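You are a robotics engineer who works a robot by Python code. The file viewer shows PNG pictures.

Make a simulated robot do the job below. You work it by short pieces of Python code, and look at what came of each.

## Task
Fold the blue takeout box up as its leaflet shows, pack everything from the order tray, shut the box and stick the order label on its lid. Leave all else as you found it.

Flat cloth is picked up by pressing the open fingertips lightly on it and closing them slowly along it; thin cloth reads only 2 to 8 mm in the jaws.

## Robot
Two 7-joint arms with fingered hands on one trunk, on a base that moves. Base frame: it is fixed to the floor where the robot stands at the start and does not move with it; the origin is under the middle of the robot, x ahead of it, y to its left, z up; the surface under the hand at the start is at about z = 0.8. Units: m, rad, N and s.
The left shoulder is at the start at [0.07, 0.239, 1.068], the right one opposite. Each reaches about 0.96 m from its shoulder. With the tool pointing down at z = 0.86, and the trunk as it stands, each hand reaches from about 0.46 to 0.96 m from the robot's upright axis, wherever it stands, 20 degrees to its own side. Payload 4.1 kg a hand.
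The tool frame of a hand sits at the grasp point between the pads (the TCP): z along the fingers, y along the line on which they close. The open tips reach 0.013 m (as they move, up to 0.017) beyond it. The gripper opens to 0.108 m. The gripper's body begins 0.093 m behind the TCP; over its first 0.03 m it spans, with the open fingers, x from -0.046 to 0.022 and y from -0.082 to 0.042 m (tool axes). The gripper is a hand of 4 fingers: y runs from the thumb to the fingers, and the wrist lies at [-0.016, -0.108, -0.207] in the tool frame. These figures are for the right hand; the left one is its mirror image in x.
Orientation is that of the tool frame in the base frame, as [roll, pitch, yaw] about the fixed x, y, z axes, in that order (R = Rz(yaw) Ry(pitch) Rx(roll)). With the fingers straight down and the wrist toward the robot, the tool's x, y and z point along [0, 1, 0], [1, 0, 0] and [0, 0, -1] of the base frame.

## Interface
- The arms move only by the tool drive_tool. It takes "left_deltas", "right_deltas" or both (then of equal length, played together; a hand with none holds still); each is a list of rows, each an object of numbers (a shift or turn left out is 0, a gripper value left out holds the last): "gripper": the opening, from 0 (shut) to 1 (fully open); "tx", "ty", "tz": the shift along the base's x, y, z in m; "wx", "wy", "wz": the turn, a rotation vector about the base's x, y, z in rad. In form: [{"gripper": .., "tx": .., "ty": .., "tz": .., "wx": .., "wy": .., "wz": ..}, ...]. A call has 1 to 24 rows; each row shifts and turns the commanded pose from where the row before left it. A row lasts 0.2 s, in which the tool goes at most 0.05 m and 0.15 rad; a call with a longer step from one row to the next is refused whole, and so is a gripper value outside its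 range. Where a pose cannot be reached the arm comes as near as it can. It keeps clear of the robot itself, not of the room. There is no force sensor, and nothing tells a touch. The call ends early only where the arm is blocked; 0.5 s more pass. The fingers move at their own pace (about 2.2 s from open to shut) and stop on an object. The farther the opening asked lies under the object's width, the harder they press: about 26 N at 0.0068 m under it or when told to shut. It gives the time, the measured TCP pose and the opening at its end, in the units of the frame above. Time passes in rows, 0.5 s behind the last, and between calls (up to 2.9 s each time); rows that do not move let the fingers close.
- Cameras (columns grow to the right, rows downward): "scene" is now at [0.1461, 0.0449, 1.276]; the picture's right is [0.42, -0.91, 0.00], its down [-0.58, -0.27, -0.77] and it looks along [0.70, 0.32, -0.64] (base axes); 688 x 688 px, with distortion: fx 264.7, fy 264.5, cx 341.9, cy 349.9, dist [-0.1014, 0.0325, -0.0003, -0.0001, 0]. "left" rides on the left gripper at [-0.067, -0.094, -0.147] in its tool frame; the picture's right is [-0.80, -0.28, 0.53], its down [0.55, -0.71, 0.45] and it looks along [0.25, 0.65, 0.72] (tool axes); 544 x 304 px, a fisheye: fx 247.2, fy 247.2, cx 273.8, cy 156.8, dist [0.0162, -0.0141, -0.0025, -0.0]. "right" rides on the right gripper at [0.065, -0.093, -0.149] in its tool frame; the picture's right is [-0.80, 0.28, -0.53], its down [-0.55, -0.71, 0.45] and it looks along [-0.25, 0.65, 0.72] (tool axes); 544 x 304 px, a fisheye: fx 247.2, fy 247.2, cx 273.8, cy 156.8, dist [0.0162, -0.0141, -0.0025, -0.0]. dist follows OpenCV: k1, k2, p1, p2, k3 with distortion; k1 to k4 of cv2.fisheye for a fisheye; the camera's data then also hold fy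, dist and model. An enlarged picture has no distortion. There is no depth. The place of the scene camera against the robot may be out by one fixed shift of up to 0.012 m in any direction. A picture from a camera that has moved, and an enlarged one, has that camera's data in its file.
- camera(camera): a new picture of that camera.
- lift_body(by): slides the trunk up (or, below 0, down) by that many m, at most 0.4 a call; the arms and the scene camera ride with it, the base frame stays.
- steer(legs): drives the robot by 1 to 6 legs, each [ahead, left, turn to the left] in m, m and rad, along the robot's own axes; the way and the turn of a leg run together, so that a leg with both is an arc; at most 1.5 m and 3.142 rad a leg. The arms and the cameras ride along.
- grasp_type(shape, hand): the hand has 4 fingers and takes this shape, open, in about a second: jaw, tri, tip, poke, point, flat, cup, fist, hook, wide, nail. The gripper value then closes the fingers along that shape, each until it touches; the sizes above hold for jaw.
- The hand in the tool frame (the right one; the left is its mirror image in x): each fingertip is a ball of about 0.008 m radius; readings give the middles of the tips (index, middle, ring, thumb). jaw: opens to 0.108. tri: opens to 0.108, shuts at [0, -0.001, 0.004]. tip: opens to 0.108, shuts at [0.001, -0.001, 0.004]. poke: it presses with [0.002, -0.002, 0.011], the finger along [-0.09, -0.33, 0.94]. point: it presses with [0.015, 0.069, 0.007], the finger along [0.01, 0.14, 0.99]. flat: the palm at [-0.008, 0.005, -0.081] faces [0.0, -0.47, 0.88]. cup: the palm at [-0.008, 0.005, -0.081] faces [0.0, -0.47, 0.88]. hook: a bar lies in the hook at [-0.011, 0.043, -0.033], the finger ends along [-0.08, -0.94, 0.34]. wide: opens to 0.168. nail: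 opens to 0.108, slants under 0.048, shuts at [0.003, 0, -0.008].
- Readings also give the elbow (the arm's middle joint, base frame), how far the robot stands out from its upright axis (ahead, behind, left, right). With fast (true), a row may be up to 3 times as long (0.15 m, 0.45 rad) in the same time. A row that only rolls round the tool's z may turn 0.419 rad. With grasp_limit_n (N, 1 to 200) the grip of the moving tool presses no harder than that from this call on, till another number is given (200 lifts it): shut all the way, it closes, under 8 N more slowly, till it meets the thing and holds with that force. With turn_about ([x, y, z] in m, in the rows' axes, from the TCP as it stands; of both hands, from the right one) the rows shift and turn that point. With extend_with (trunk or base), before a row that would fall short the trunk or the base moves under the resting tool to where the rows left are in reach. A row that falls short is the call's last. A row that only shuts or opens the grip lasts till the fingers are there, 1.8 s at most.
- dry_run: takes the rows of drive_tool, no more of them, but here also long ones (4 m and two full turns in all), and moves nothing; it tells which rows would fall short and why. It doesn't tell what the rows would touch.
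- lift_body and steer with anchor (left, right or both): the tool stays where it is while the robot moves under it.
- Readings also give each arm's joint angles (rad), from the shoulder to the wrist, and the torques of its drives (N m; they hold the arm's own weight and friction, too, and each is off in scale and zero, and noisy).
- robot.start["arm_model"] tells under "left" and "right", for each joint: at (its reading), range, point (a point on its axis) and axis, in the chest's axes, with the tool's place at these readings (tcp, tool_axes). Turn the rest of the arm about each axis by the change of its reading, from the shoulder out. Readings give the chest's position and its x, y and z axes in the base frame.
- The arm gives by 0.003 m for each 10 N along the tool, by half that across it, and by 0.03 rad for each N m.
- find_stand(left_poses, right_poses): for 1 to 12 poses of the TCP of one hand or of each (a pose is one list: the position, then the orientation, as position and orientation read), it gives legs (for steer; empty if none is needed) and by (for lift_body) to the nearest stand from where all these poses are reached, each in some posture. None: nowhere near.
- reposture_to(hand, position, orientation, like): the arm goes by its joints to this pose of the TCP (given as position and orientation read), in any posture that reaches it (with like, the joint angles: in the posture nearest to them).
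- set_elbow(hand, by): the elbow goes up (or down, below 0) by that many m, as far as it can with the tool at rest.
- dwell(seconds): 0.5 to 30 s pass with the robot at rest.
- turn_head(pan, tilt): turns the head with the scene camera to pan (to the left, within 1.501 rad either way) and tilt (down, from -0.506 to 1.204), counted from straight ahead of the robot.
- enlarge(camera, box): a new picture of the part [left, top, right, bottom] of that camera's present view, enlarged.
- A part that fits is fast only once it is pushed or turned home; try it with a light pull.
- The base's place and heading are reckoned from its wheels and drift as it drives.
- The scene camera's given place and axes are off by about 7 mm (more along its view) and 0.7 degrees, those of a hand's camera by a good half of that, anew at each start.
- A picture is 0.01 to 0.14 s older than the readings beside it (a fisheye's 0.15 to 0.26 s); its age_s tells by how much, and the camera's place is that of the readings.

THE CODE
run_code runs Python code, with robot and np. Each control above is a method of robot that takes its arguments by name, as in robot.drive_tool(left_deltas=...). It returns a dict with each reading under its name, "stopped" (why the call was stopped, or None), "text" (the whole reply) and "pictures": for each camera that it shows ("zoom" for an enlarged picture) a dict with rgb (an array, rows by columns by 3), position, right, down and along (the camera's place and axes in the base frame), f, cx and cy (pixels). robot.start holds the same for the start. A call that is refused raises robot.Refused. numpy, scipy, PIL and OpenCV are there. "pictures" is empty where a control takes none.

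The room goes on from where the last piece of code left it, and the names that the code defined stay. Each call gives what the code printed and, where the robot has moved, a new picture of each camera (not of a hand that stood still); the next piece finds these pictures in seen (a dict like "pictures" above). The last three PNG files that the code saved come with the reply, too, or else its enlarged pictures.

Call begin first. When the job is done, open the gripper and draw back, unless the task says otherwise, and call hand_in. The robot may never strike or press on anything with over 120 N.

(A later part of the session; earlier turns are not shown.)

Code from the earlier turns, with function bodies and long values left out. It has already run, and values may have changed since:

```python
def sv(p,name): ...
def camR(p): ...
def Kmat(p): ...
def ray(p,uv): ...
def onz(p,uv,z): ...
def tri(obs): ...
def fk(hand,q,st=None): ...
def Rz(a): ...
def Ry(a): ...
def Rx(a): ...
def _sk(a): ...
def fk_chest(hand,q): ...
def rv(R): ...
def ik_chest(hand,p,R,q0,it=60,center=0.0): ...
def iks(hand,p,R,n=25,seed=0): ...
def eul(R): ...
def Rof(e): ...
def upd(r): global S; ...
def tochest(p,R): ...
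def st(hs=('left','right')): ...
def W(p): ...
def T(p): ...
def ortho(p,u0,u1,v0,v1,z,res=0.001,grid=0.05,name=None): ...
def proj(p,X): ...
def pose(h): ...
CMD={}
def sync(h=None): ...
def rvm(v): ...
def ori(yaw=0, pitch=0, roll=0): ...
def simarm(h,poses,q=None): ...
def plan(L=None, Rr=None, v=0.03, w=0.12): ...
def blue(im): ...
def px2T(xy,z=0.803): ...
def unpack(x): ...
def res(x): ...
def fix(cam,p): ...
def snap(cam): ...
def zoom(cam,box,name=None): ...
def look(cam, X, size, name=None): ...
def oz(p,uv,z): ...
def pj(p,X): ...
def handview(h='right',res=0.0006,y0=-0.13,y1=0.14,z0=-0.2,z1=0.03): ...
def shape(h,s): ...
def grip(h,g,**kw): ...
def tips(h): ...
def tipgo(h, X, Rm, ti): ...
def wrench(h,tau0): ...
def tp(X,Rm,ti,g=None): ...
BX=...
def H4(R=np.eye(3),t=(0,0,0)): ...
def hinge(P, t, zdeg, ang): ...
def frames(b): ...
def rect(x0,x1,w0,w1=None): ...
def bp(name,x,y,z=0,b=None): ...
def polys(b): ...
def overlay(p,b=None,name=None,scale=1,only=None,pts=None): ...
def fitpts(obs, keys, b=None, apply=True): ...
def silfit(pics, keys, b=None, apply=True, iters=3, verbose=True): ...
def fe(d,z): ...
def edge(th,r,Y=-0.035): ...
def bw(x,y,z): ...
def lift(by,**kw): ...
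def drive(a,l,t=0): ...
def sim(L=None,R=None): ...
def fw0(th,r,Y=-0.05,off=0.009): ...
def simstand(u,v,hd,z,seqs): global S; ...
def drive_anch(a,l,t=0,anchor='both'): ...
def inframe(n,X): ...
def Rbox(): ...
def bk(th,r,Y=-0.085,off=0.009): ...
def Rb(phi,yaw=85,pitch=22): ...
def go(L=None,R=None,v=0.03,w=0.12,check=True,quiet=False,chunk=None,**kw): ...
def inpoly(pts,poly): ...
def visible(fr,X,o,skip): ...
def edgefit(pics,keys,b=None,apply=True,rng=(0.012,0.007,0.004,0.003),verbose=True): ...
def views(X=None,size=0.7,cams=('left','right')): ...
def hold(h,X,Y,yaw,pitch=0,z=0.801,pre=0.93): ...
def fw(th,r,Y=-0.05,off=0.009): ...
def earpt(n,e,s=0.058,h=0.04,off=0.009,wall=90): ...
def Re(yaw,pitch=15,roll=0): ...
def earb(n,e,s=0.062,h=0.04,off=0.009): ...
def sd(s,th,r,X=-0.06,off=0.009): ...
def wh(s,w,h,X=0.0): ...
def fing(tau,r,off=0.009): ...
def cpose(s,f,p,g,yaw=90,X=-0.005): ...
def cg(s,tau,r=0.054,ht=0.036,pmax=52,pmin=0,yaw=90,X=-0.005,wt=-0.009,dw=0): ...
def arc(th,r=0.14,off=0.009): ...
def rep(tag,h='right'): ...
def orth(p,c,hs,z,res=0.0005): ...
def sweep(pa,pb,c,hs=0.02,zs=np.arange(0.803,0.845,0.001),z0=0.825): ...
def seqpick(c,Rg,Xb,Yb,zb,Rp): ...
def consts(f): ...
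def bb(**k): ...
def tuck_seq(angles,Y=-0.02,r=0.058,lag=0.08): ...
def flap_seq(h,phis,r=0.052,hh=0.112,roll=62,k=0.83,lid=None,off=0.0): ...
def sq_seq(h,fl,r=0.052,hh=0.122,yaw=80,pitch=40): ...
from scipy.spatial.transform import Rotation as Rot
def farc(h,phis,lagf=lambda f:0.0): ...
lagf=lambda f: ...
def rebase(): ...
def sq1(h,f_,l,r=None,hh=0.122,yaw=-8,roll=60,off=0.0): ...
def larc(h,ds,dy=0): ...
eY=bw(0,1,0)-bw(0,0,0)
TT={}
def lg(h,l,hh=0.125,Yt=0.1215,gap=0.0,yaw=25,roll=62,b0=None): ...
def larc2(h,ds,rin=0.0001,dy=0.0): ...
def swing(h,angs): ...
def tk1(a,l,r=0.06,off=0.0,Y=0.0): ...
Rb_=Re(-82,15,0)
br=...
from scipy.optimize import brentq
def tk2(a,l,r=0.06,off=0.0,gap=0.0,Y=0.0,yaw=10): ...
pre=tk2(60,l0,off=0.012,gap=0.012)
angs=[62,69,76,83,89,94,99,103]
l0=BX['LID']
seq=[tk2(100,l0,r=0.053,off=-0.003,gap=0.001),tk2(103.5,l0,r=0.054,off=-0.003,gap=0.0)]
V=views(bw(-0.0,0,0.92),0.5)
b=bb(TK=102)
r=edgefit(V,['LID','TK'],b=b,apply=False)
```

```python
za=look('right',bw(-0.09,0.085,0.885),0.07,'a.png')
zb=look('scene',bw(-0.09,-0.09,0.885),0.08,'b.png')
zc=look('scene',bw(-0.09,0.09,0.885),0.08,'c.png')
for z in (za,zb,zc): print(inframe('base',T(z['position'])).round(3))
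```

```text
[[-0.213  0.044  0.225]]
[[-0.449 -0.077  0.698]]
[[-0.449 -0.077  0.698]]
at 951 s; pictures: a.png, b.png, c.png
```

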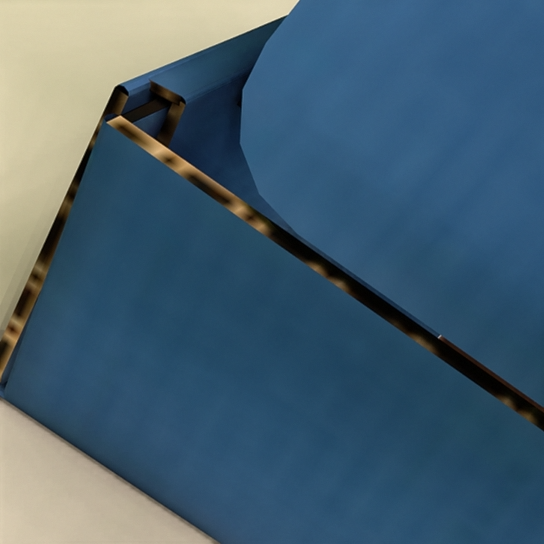

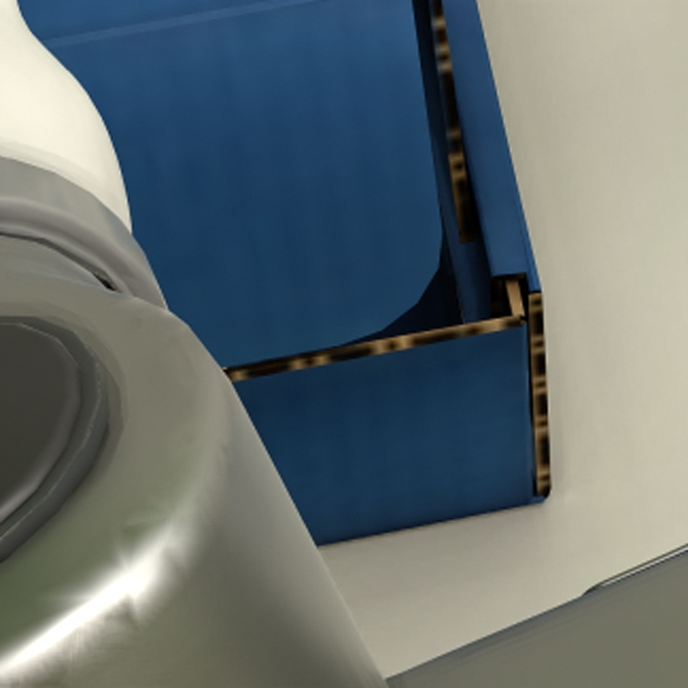

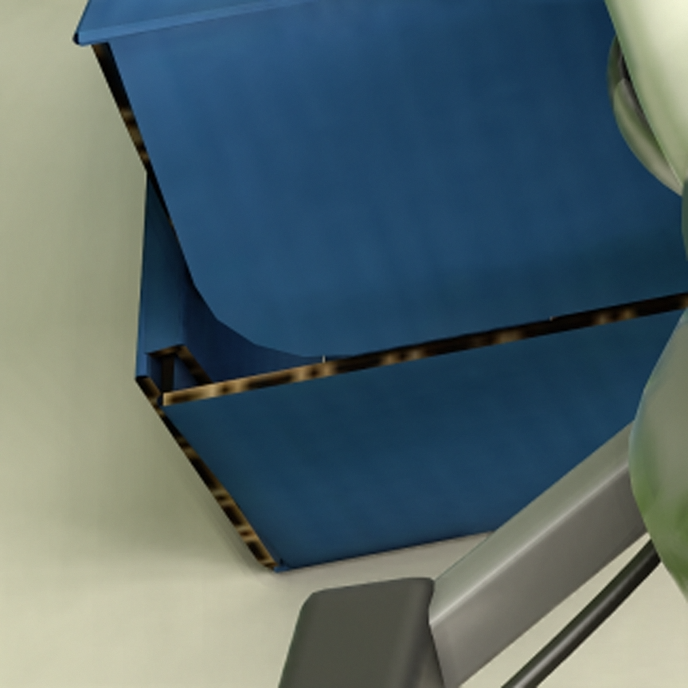

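```python
eX=bw(1,0,0)-bw(0,0,0)
c=CMD['right']
go(R=[(c[0]+0.006*eX+np.array([0,0,0.0005]),c[1])],v=0.003)
print(inframe('base',tips('right')).round(4),inframe('B',tips('left')).round(4))
V=views(bw(-0.0,0,0.92),0.5)
b=bb(TK=104,LID=61.5)
r=edgefit(V,['u','v','yaw','LID','TK','B'],b=b,apply=False); b.update(r)
print('tip',inframe('base',bp('TK',0.076,0,0,b)).round(4),inframe('base',bp('F',0.082,0,0,b)).round(4))
za=look('right',bw(-0.09,0.085,0.885),0.07,'a.png')
zb=look('scene',bw(-0.09,-0.09,0.885),0.08,'b.png')
overlay(V[2],b=b,name='c.png',scale=2)
```

```text
right at [0.486  0.6066 0.9351] err mm [-1.4 -1.6 -0.8] deg [ 0.2  0.3 -0. ] gap 0.0658 elb [0.33 0.21 1.1 ]
[[-0.01    0.023   0.1464]
 [-0.0073  0.0043  0.1487]
 [-0.0061 -0.0127  0.1509]
 [-0.08   -0.0023  0.1131]] [[ 0.0656  0.0045 -0.0124]
 [ 0.0651  0.0062 -0.0297]
 [ 0.0675  0.0091 -0.0466]
 [ 0.0539  0.0514 -0.0156]]
{'u': 0.5334, 'v': 0.6019, 'yaw': 3.9, 'LID': 60.8, 'TK': 103.7, 'B': 91.5} n 319 inl 260
tip [[-0.0836 -0.0002  0.0869]] [[-0.0903 -0.0002  0.0817]]
at 952 s; pictures: scene, right, a.png, b.png, c.png
```

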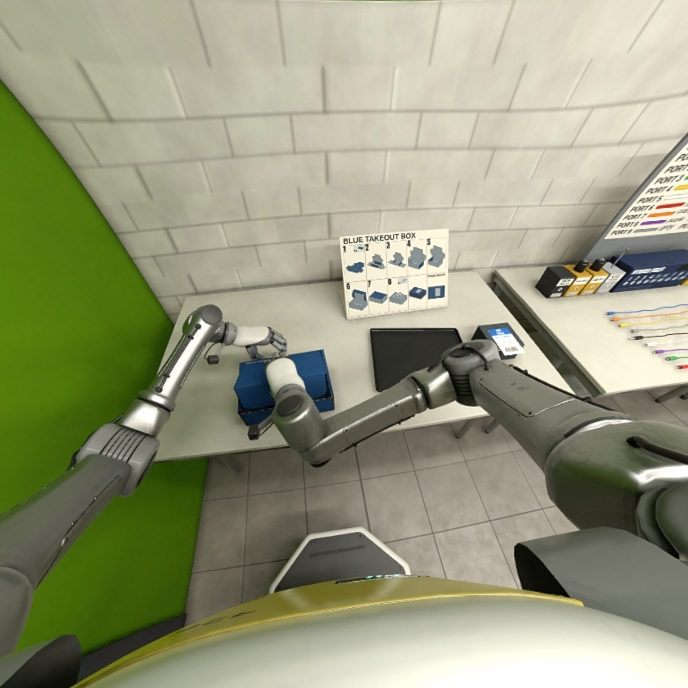

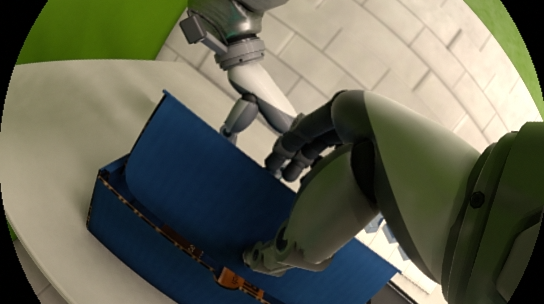

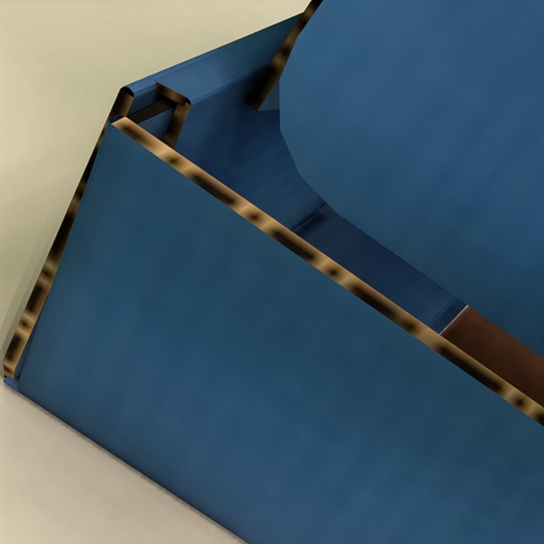

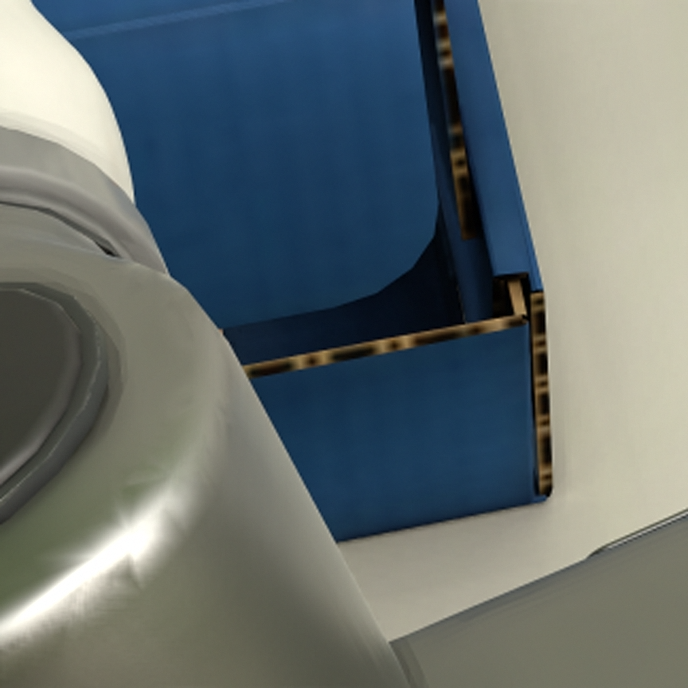

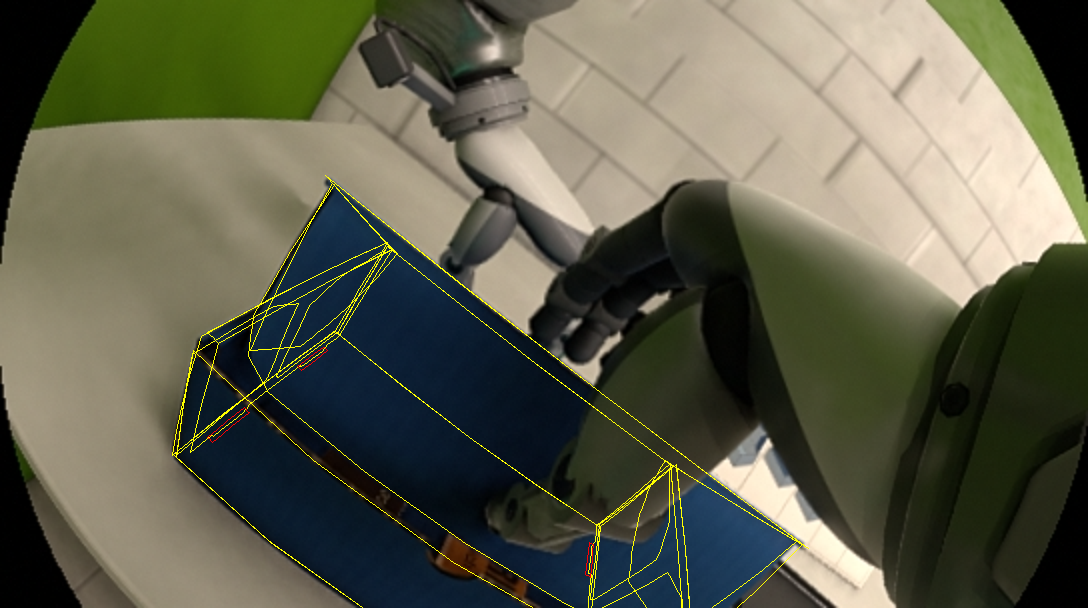

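```python
BX.update(r)
LP={'right':dict(p=CMD['right'][0].copy(),R=CMD['right'][1].copy())}
LO=bp('LID',0,0,0); LAX=-(bp('LID',0,1,0)-LO); E1=bp('LID',1,0,0)-LO
go(R=larc2('right',[2,4,6.2],rin=0),v=0.004,w=0.03)
print(inframe('base',tips('right')).round(4))
V=views(bw(-0.0,0,0.92),0.5)
b=bb(TK=102,LID=66)
r=edgefit(V,['u','v','yaw','LID','TK'],b=b,apply=False); b.update(r)
print('tip',inframe('base',bp('TK',0.076,0,0,b)).round(4))
za=look('right',bw(-0.09,0.05,0.885),0.14,'a.png')
zb=look('scene',bw(-0.09,-0.09,0.885),0.08,'b.png')
overlay(V[2],b=b,name='c.png',scale=2)
```

```text
right at [0.4801 0.6071 0.9225] err mm [-2.5 -0.8  0.6] deg [-0.1  0.  -0.2] gap 0.0678 elb [0.32 0.22 1.09]
[[-0.0181  0.0237  0.1378]
 [-0.0159  0.0049  0.1404]
 [-0.0151 -0.0121  0.1428]
 [-0.0838 -0.0006  0.097 ]]
{'u': 0.5329, 'v': 0.6017, 'yaw': 4.1, 'LID': 64.0, 'TK': 105.8} n 335 inl 265
tip [[-0.0821 -0.0005  0.0771]]
at 954 s; pictures: scene, right, a.png, b.png, c.png
```

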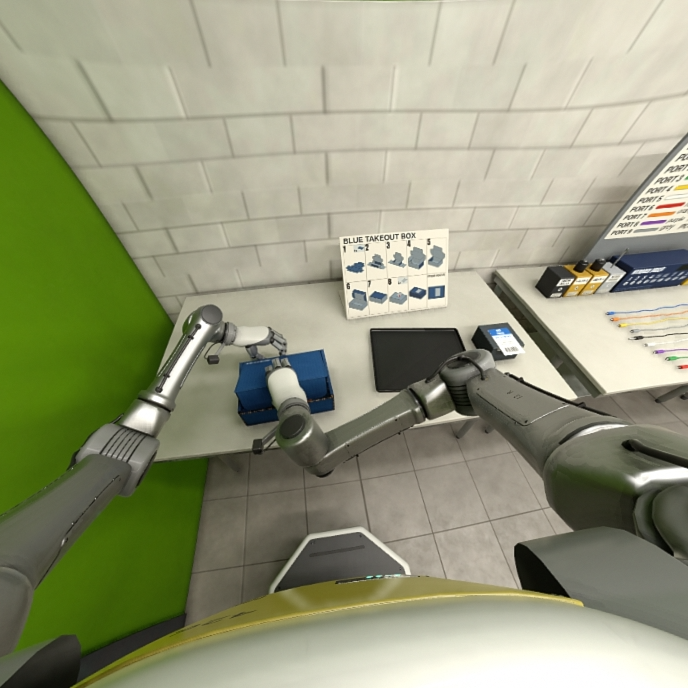

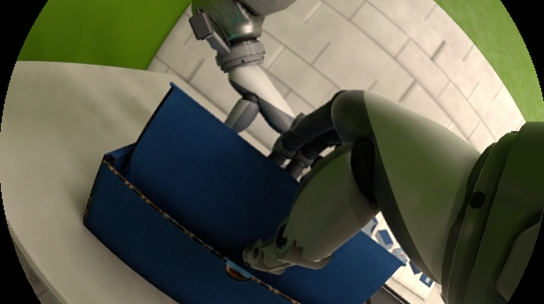

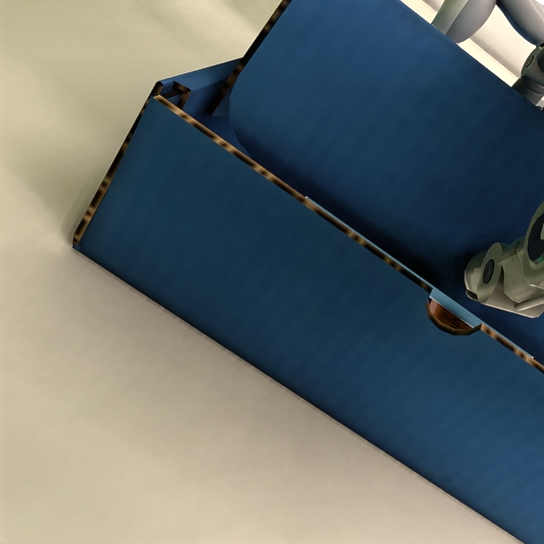

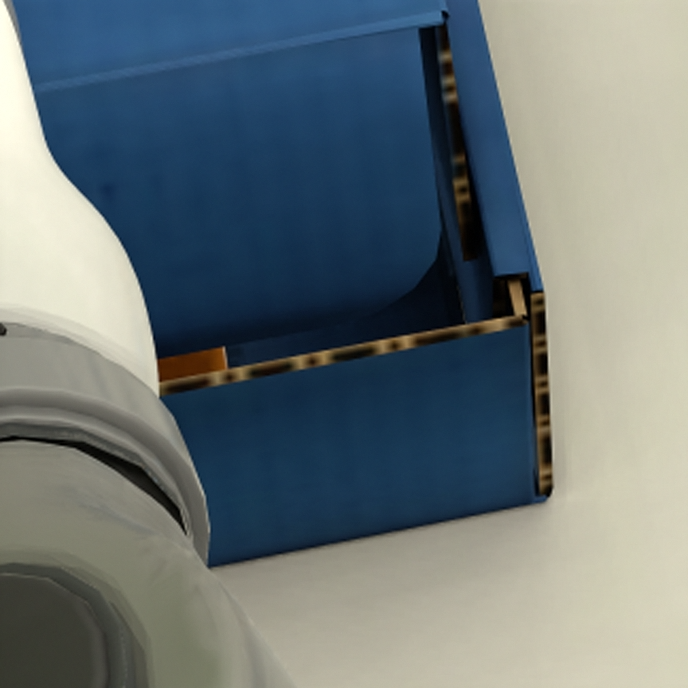

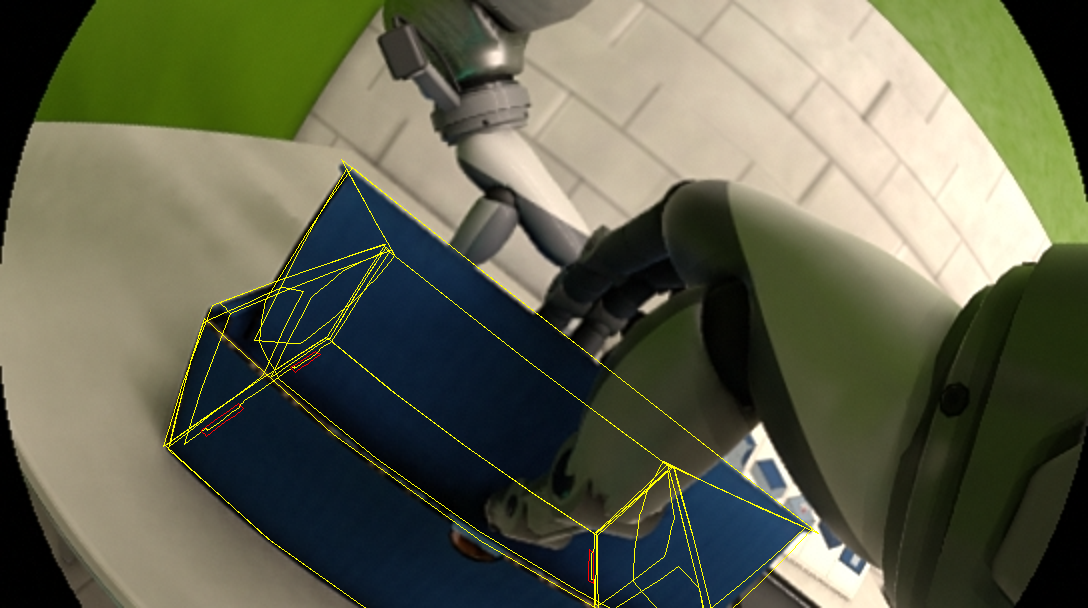

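```python
BX.update(r)
p,Rm=CMD['right'][0].copy(),CMD['right'][1].copy(); th=p+Rm@TT['right'][3]
ix=p+Rm@TT['right'][0]
seq=[]
# fingers go down along the lid's normal, thumb stays high and backs off
for t in (0.25,0.5,0.75,1.0):
    Q=Rot.from_rotvec(eY*np.radians(11*t)).as_matrix()
    thn=th+t*(-0.006*eX+np.array([0,0,0.002]))
    seq.append((thn-Q@Rm@TT['right'][3],Q@Rm))
print('index moves',inframe('LID',ix).round(4),inframe('LID',seq[-1][0]+seq[-1][1]@TT['right'][0]).round(4))
go(R=seq,v=0.004,w=0.04)
print(inframe('base',tips('right')).round(4))
V=views(bw(-0.0,0,0.92),0.5)
b=bb(TK=100,LID=71)
r=edgefit(V,['u','v','yaw','LID','TK','F'],b=b,apply=False); b.update(r)
print('tip',inframe('base',bp('TK',0.076,0,0,b)).round(4))
za=look('right',bw(-0.09,0.05,0.885),0.14,'a.png')
zb=look('scene',bw(-0.09,-0.09,0.885),0.08,'b.png')
overlay(V[2],b=b,name='c.png',scale=2)
```

```text
index moves [[ 0.1109  0.0238 -0.0094]] [[0.1057 0.0237 0.0007]]
right at [0.4792 0.606  0.9183] err mm [-1.3 -1.7  0.8] deg [-0.1  0.1 -0. ] gap 0.0641 elb [0.33 0.21 1.1 ]
[[-0.0171  0.0234  0.1287]
 [-0.0124  0.0049  0.1288]
 [-0.0121 -0.0129  0.1309]
 [-0.0881 -0.0019  0.0995]]
{'u': 0.5324, 'v': 0.6018, 'yaw': 4.1, 'LID': 67.5, 'TK': 107.4, 'F': 85.8} n 338 inl 243
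tip [[-0.0793  0.0001  0.067 ]]
at 956 s; pictures: scene, right, a.png, b.png, c.png
```

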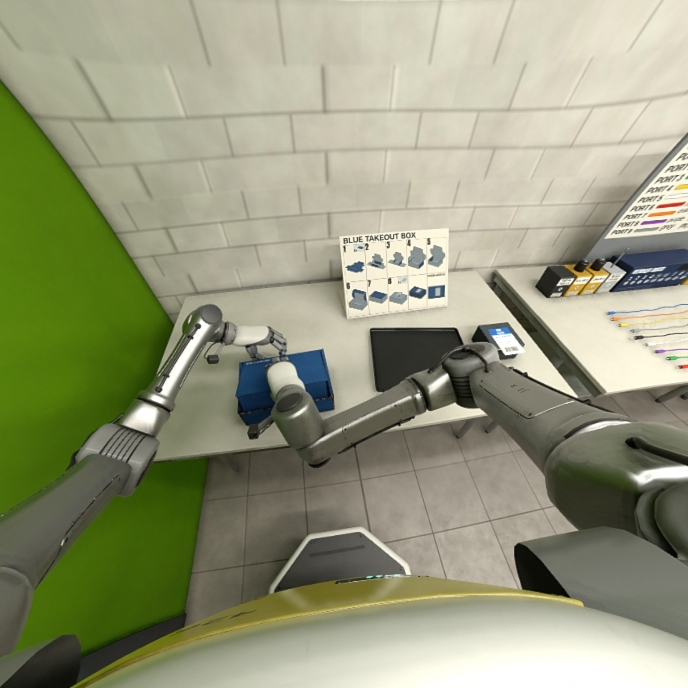

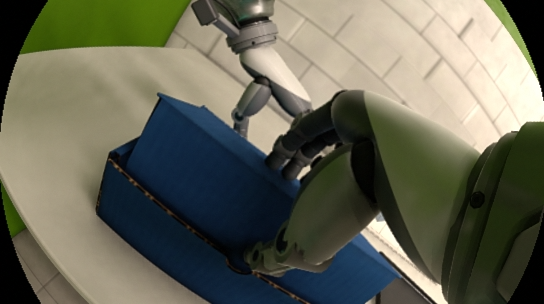

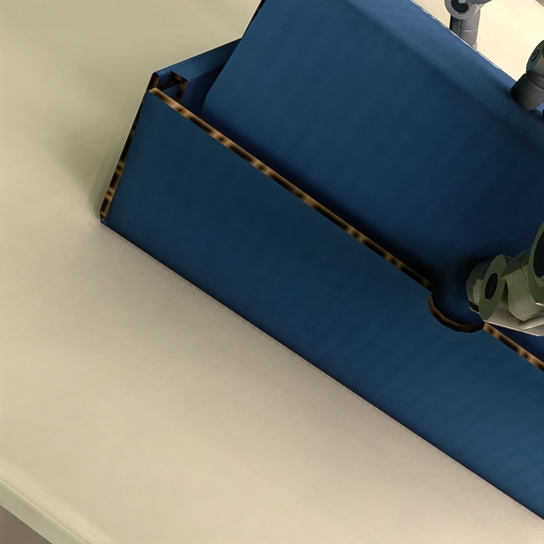

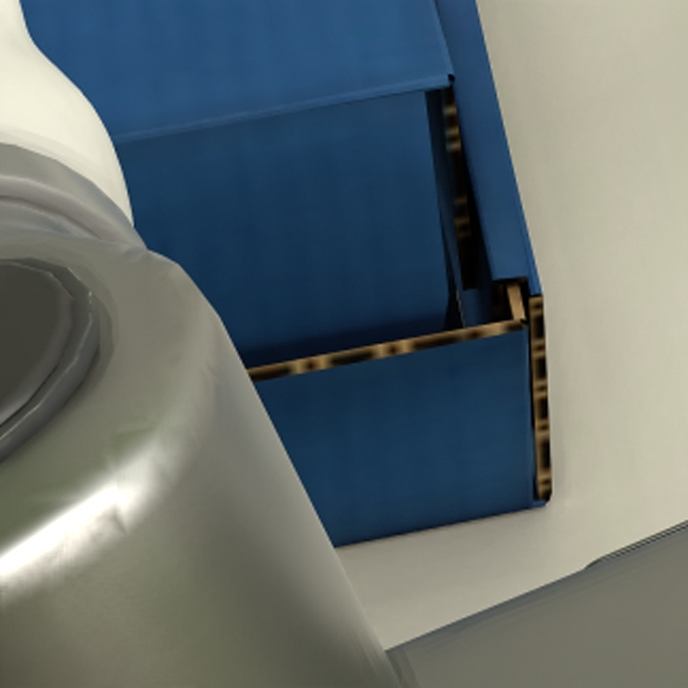

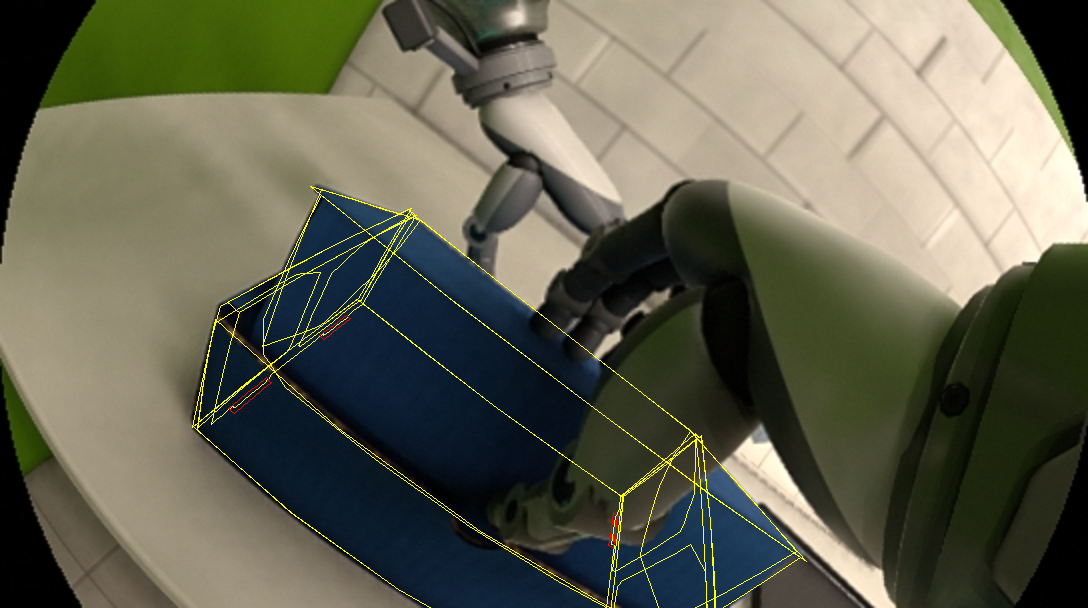

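```python
BX.update(r)
p,Rm=CMD['right'][0].copy(),CMD['right'][1].copy(); ix=p+Rm@TT['right'][0]
ix1=ix-0.022*eX+np.array([0,0,0.003])
seq=[(ix1-Rm@TT['right'][0],Rm)]
for pt in (12,2,-8,-14):
    Rn=Re(6,pt,0); seq.append((ix1-Rn@TT['right'][0],Rn))
go(R=seq,v=0.006,w=0.07)
print(inframe('base',tips('right')).round(4))
Rn=Re(6,-14,0)
seq=[tp(bw(X,0.02,z),Rn,TT['right'][0]) for X,z in [(-0.044,0.92),(-0.048,0.905),(-0.05,0.896)]]
go(R=seq,v=0.005)
print(inframe('base',tips('right')).round(4))
V=views(bw(-0.0,0,0.9),0.45)
b=bb(TK=92,LID=86)
r=edgefit(V,['u','v','yaw','LID','F'],b=b,apply=False); b.update(r)
sv(V[0],'a.png'); sv(V[1],'b.png')
overlay(V[2],b=b,name='c.png',scale=2)
```

```text
right at [0.4588 0.6071 0.9446] err mm [-0.6 -1.6 -0.7] deg [-0.   0.1  0.2] gap 0.064 elb [0.36 0.24 1.14]
[[-0.0368  0.0238  0.1303]
 [-0.0349  0.0038  0.1286]
 [-0.032  -0.0124  0.1331]
 [-0.112   0.0019  0.1504]]
right at [0.4462 0.6026 0.9102] err mm [ 0.3 -1.3 -0.8] deg [ 0.1 -0.1  0.1] gap 0.0642 elb [0.35 0.24 1.12]
[[-0.0496  0.0183  0.0957]
 [-0.0469  0.0012  0.096 ]
 [-0.0449 -0.016   0.0989]
 [-0.1249 -0.0016  0.1158]]
{'u': 0.5285, 'v': 0.6013, 'yaw': 4.6, 'LID': 86.4, 'F': 84.4} n 362 inl 289
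at 962 s; pictures: scene, right, a.png, b.png, c.png
```

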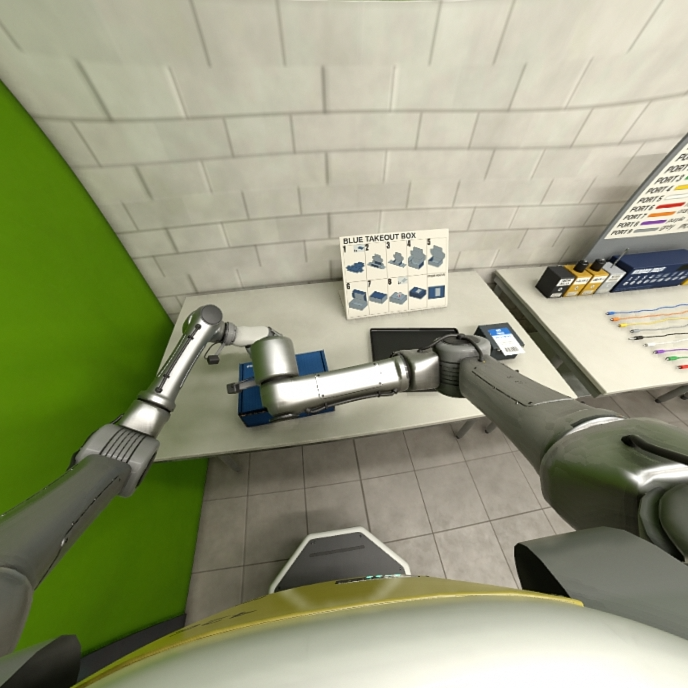

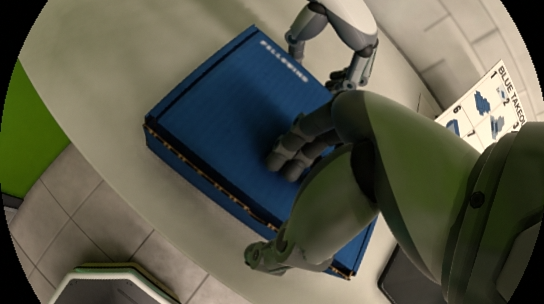

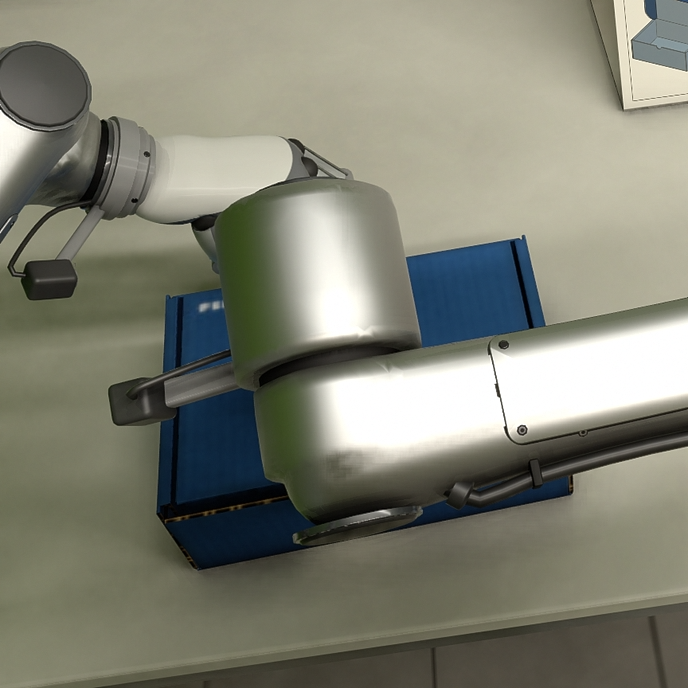

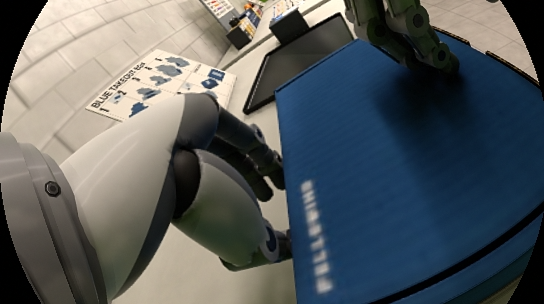

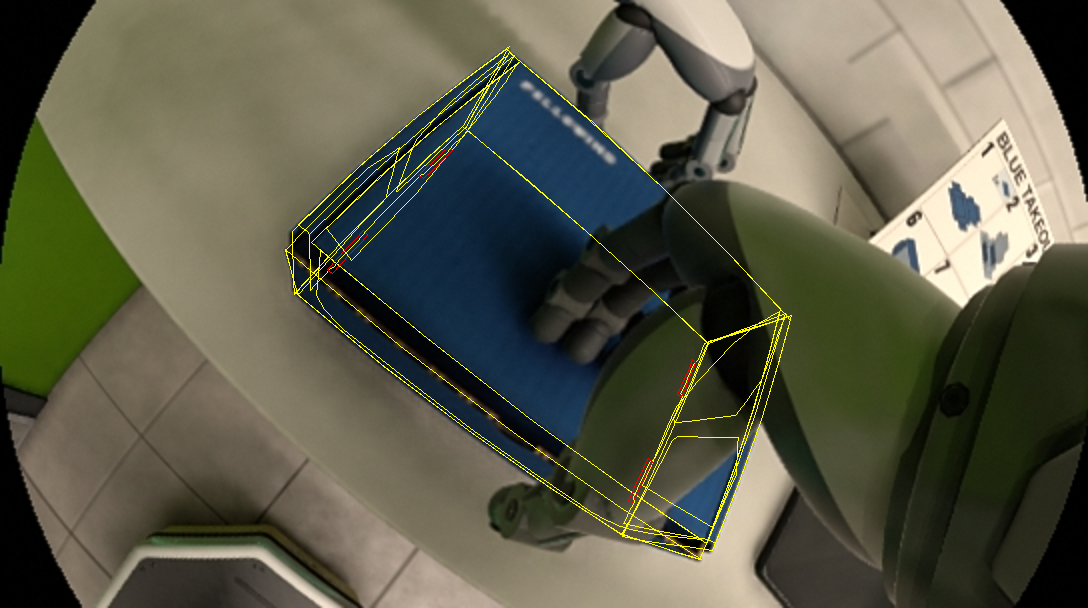

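```python
BX.update(b)
c=CMD['right']
go(R=[(c[0]+np.array([0,0,-0.0055]),c[1])],v=0.002)
print(inframe('base',tips('right')).round(4))
upd(robot.dwell(seconds=0.5))
go(R=[(c[0]+np.array([0,0,0.02]),c[1]),(np.array([0.45,0.50,0.97]),Re(30,0,10)),(np.array([0.45,0.42,0.96]),Re(60,10,0))],v=0.02)
V=views(bw(-0.0,0,0.9),0.45)
b=bb(TK=90,LID=88)
r=edgefit(V,['u','v','yaw','LID','F','B'],b=b,apply=False); b.update(r)
sv(V[0],'a.png'); 
z=look('right',bw(-0.03,0,0.87),0.35,'b.png')
overlay(V[2],b=b,name='c.png',scale=2)
```

```text
right at [0.4445 0.6033 0.9062] err mm [-1.4 -0.5  0.7] deg [ 0.  -0.1  0.1] gap 0.0639 elb [0.35 0.24 1.11]
[[-0.0459  0.0217  0.0914]
 [-0.0446  0.0027  0.092 ]
 [-0.0428 -0.0146  0.0949]
 [-0.1226  0.0005  0.1118]]
right at [0.4507 0.4178 0.9587] err mm [ 0.7 -2.2 -1.3] deg [ 0.   0.1 -0.1] gap 0.0643 elb [ 0.25 -0.01  1.23]
{'u': 0.5308, 'v': 0.6024, 'yaw': 4.5, 'LID': 88.1, 'F': 83.2, 'B': 92.8} n 601 inl 417
at 967 s; pictures: scene, right, a.png, b.png, c.png
```

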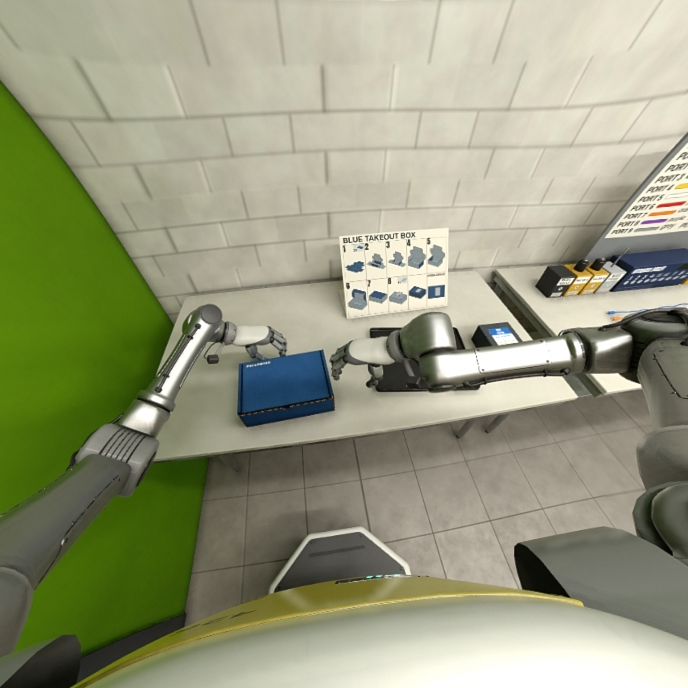

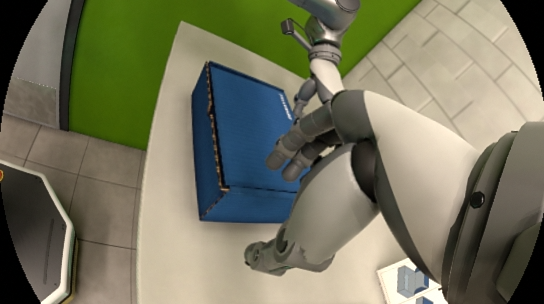

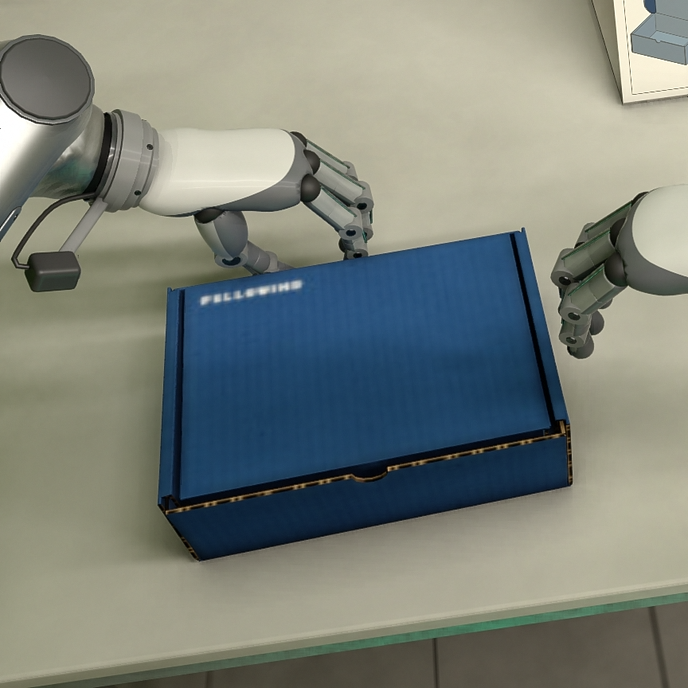

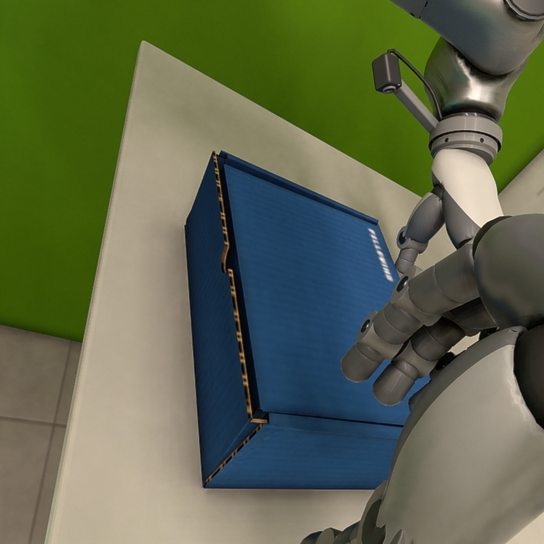

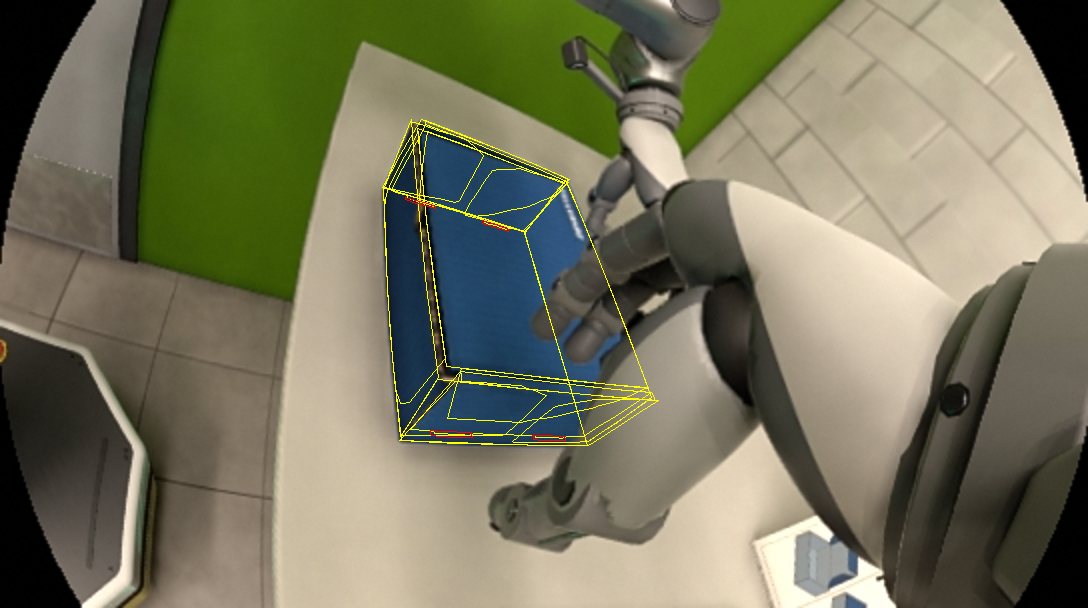

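```python
BX.update(b)
Rn=Re(5,32,0)
th=TT['right'][3]
seq=[(np.array([0.44,0.52,0.96]),Re(25,15,0)),tp(bw(-0.118,-0.028,0.92),Rn,th),tp(bw(-0.112,-0.028,0.872),Rn,th)]
print('index',inframe('base',seq[-1][0]+Rn@TT['right'][0]))
go(R=seq,v=0.02)
print(inframe('B',tips('left')).round(4))
go(R=[tp(bw(-0.091,-0.028,0.872),Rn,th)],v=0.003)
print(inframe('base',tips('right')).round(4),inframe('B',tips('left')).round(4))
z=look('scene',bw(-0.09,-0.10,0.885),0.08,'a.png')
go(R=[tp(bw(-0.115,-0.028,0.874),Rn,th)],v=0.004)
z=look('scene',bw(-0.09,-0.10,0.885),0.08,'b.png')
V=views(bw(-0.0,0,0.9),0.45)
r=edgefit(V,['u','v','yaw','LID','F','B'],apply=False)
z=look('right',bw(-0.09,0.07,0.885),0.14,'c.png')
```

```text
index [[-0.0439 -0.0107  0.1108]]
right at [0.4525 0.572  0.8977] err mm [-0.5 -2.4  2.2] deg [0.  0.2 0.1] gap 0.0643 elb [0.18 0.2  0.98]
[[ 0.0665  0.0021 -0.0128]
 [ 0.0649  0.0033 -0.0317]
 [ 0.0669  0.0059 -0.0487]
 [ 0.0537  0.0493 -0.0177]]
right at [0.4735 0.5755 0.8961] err mm [-0.4 -0.6  0.6] deg [0.  0.2 0.1] gap 0.0665 elb [0.19 0.2  0.98]
[[-0.0245 -0.0112  0.1129]
 [-0.0224 -0.029   0.1122]
 [-0.0228 -0.0464  0.1153]
 [-0.0926 -0.0292  0.0705]] [[ 0.0656  0.0016 -0.0135]
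 [ 0.0651  0.0032 -0.0317]
 [ 0.0671  0.0059 -0.0487]
 [ 0.0539  0.0492 -0.0177]]
right at [0.4488 0.5744 0.8971] err mm [-1.2  0.2 -0.4] deg [0.  0.1 0.1] gap 0.0634 elb [0.18 0.2  0.98]
{'u': 0.5307, 'v': 0.6018, 'yaw': 5.0, 'LID': 90.1, 'F': 88.3, 'B': 91.1} n 483 inl 371
at 975 s; pictures: scene, right, a.png, b.png, c.png
```

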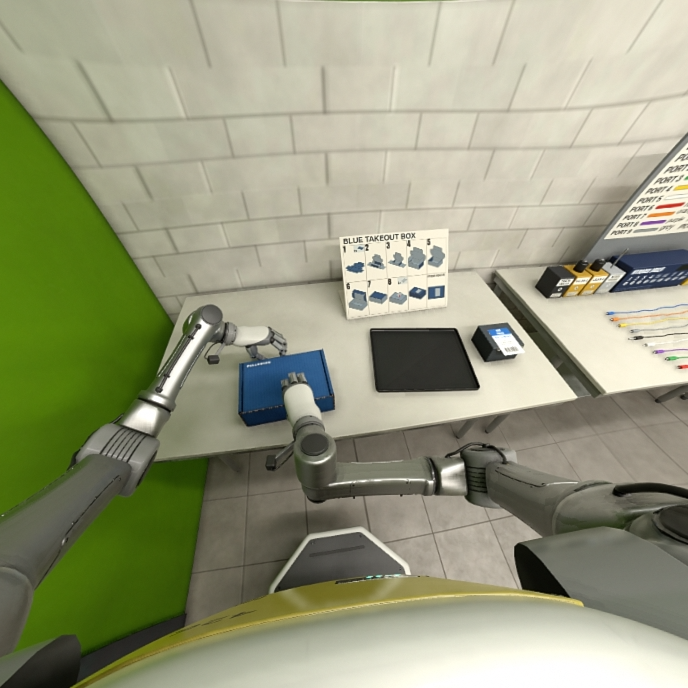

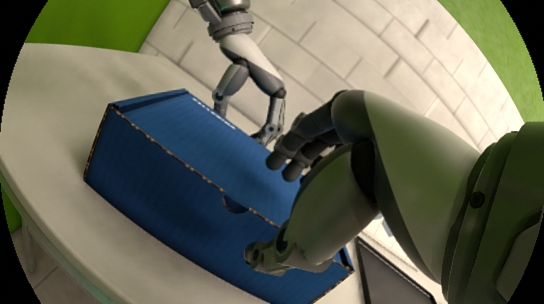

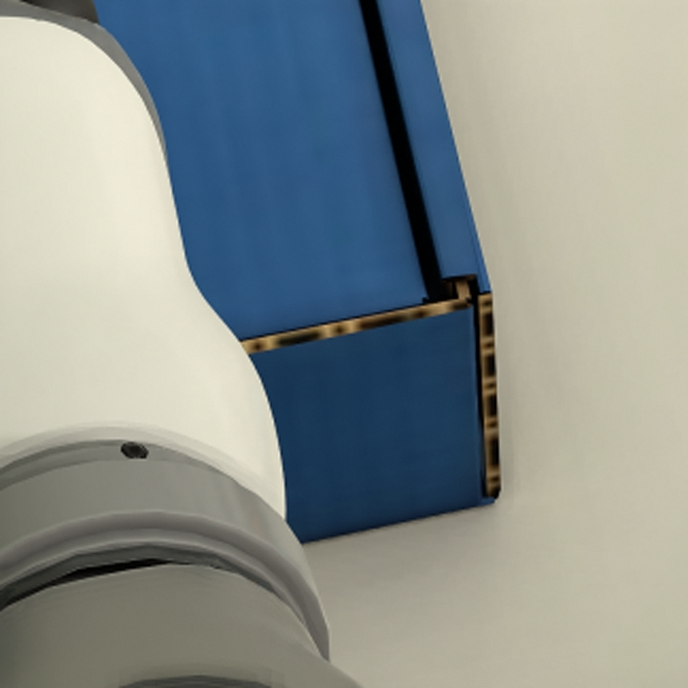

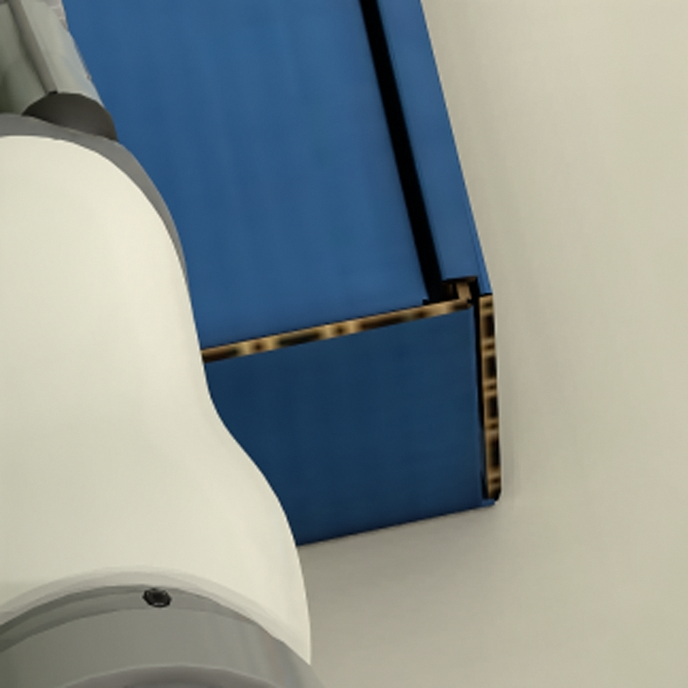

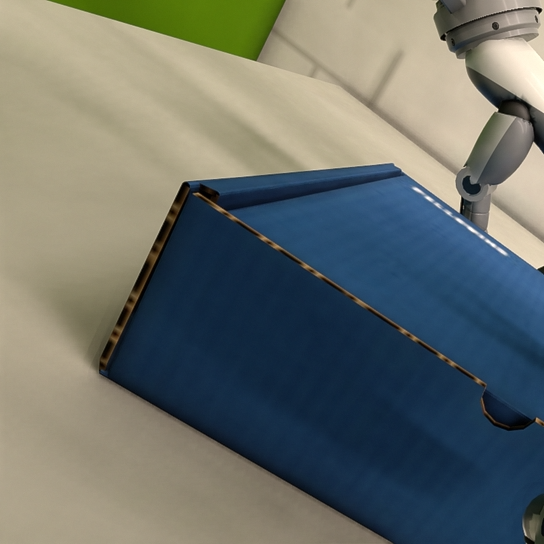

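```python
BX.update(r)
cl=CMD['left']; cr=CMD['right']
go(L=[(cl[0]+0.012*eX,cl[1]),(cl[0]+0.012*eX+np.array([0,0,0.08]),cl[1]),(np.array([0.52,0.80,1.0]),Re(-50,15,0))],
   R=[(cr[0]+np.array([-0.005,0,0.03]),cr[1]),(cr[0]+np.array([0,0,0.08]),cr[1]),(np.array([0.50,0.30,1.0]),ori(10,20,0))],v=0.025)
drive(0,-0.2,0)
upd(robot.turn_head(pan=-0.45,tilt=0.85))
pS=look('scene',np.array([0.62,-0.14,0.86]),0.25,'a.png')
go(R=[(np.array([0.56,-0.10,0.98]),ori(10,10,0)),(np.array([0.60,-0.235,0.95]),ori(15,10,0),0.6)],v=0.035)
pa=snap('right')
za=look('right',np.array([0.62,-0.14,0.87]),0.2,'b.png')
```

```text
left at [0.5205 0.798  0.9999] err mm [ 0.5 -2.  -0.1] deg [-0.2 -0.2 -0.3] gap 0.0312 elb [0.11 0.99 1.03]
right at [0.4988 0.2986 1.0011] err mm [-1.2 -1.4  1.1] deg [0.2 0.1 0.2] gap 0.0634 elb [ 0.15 -0.03  1.13]
base [-0.0548  0.3142] -0.3440554671582653
right at [ 0.6006 -0.2345  0.9516] err mm [0.6 0.5 1.6] deg [-0.1  0.3  0.1] gap 0.0634 elb [ 0.17 -0.28  1.32]
at 988 s; pictures: scene, right, left, a.png, b.png
```

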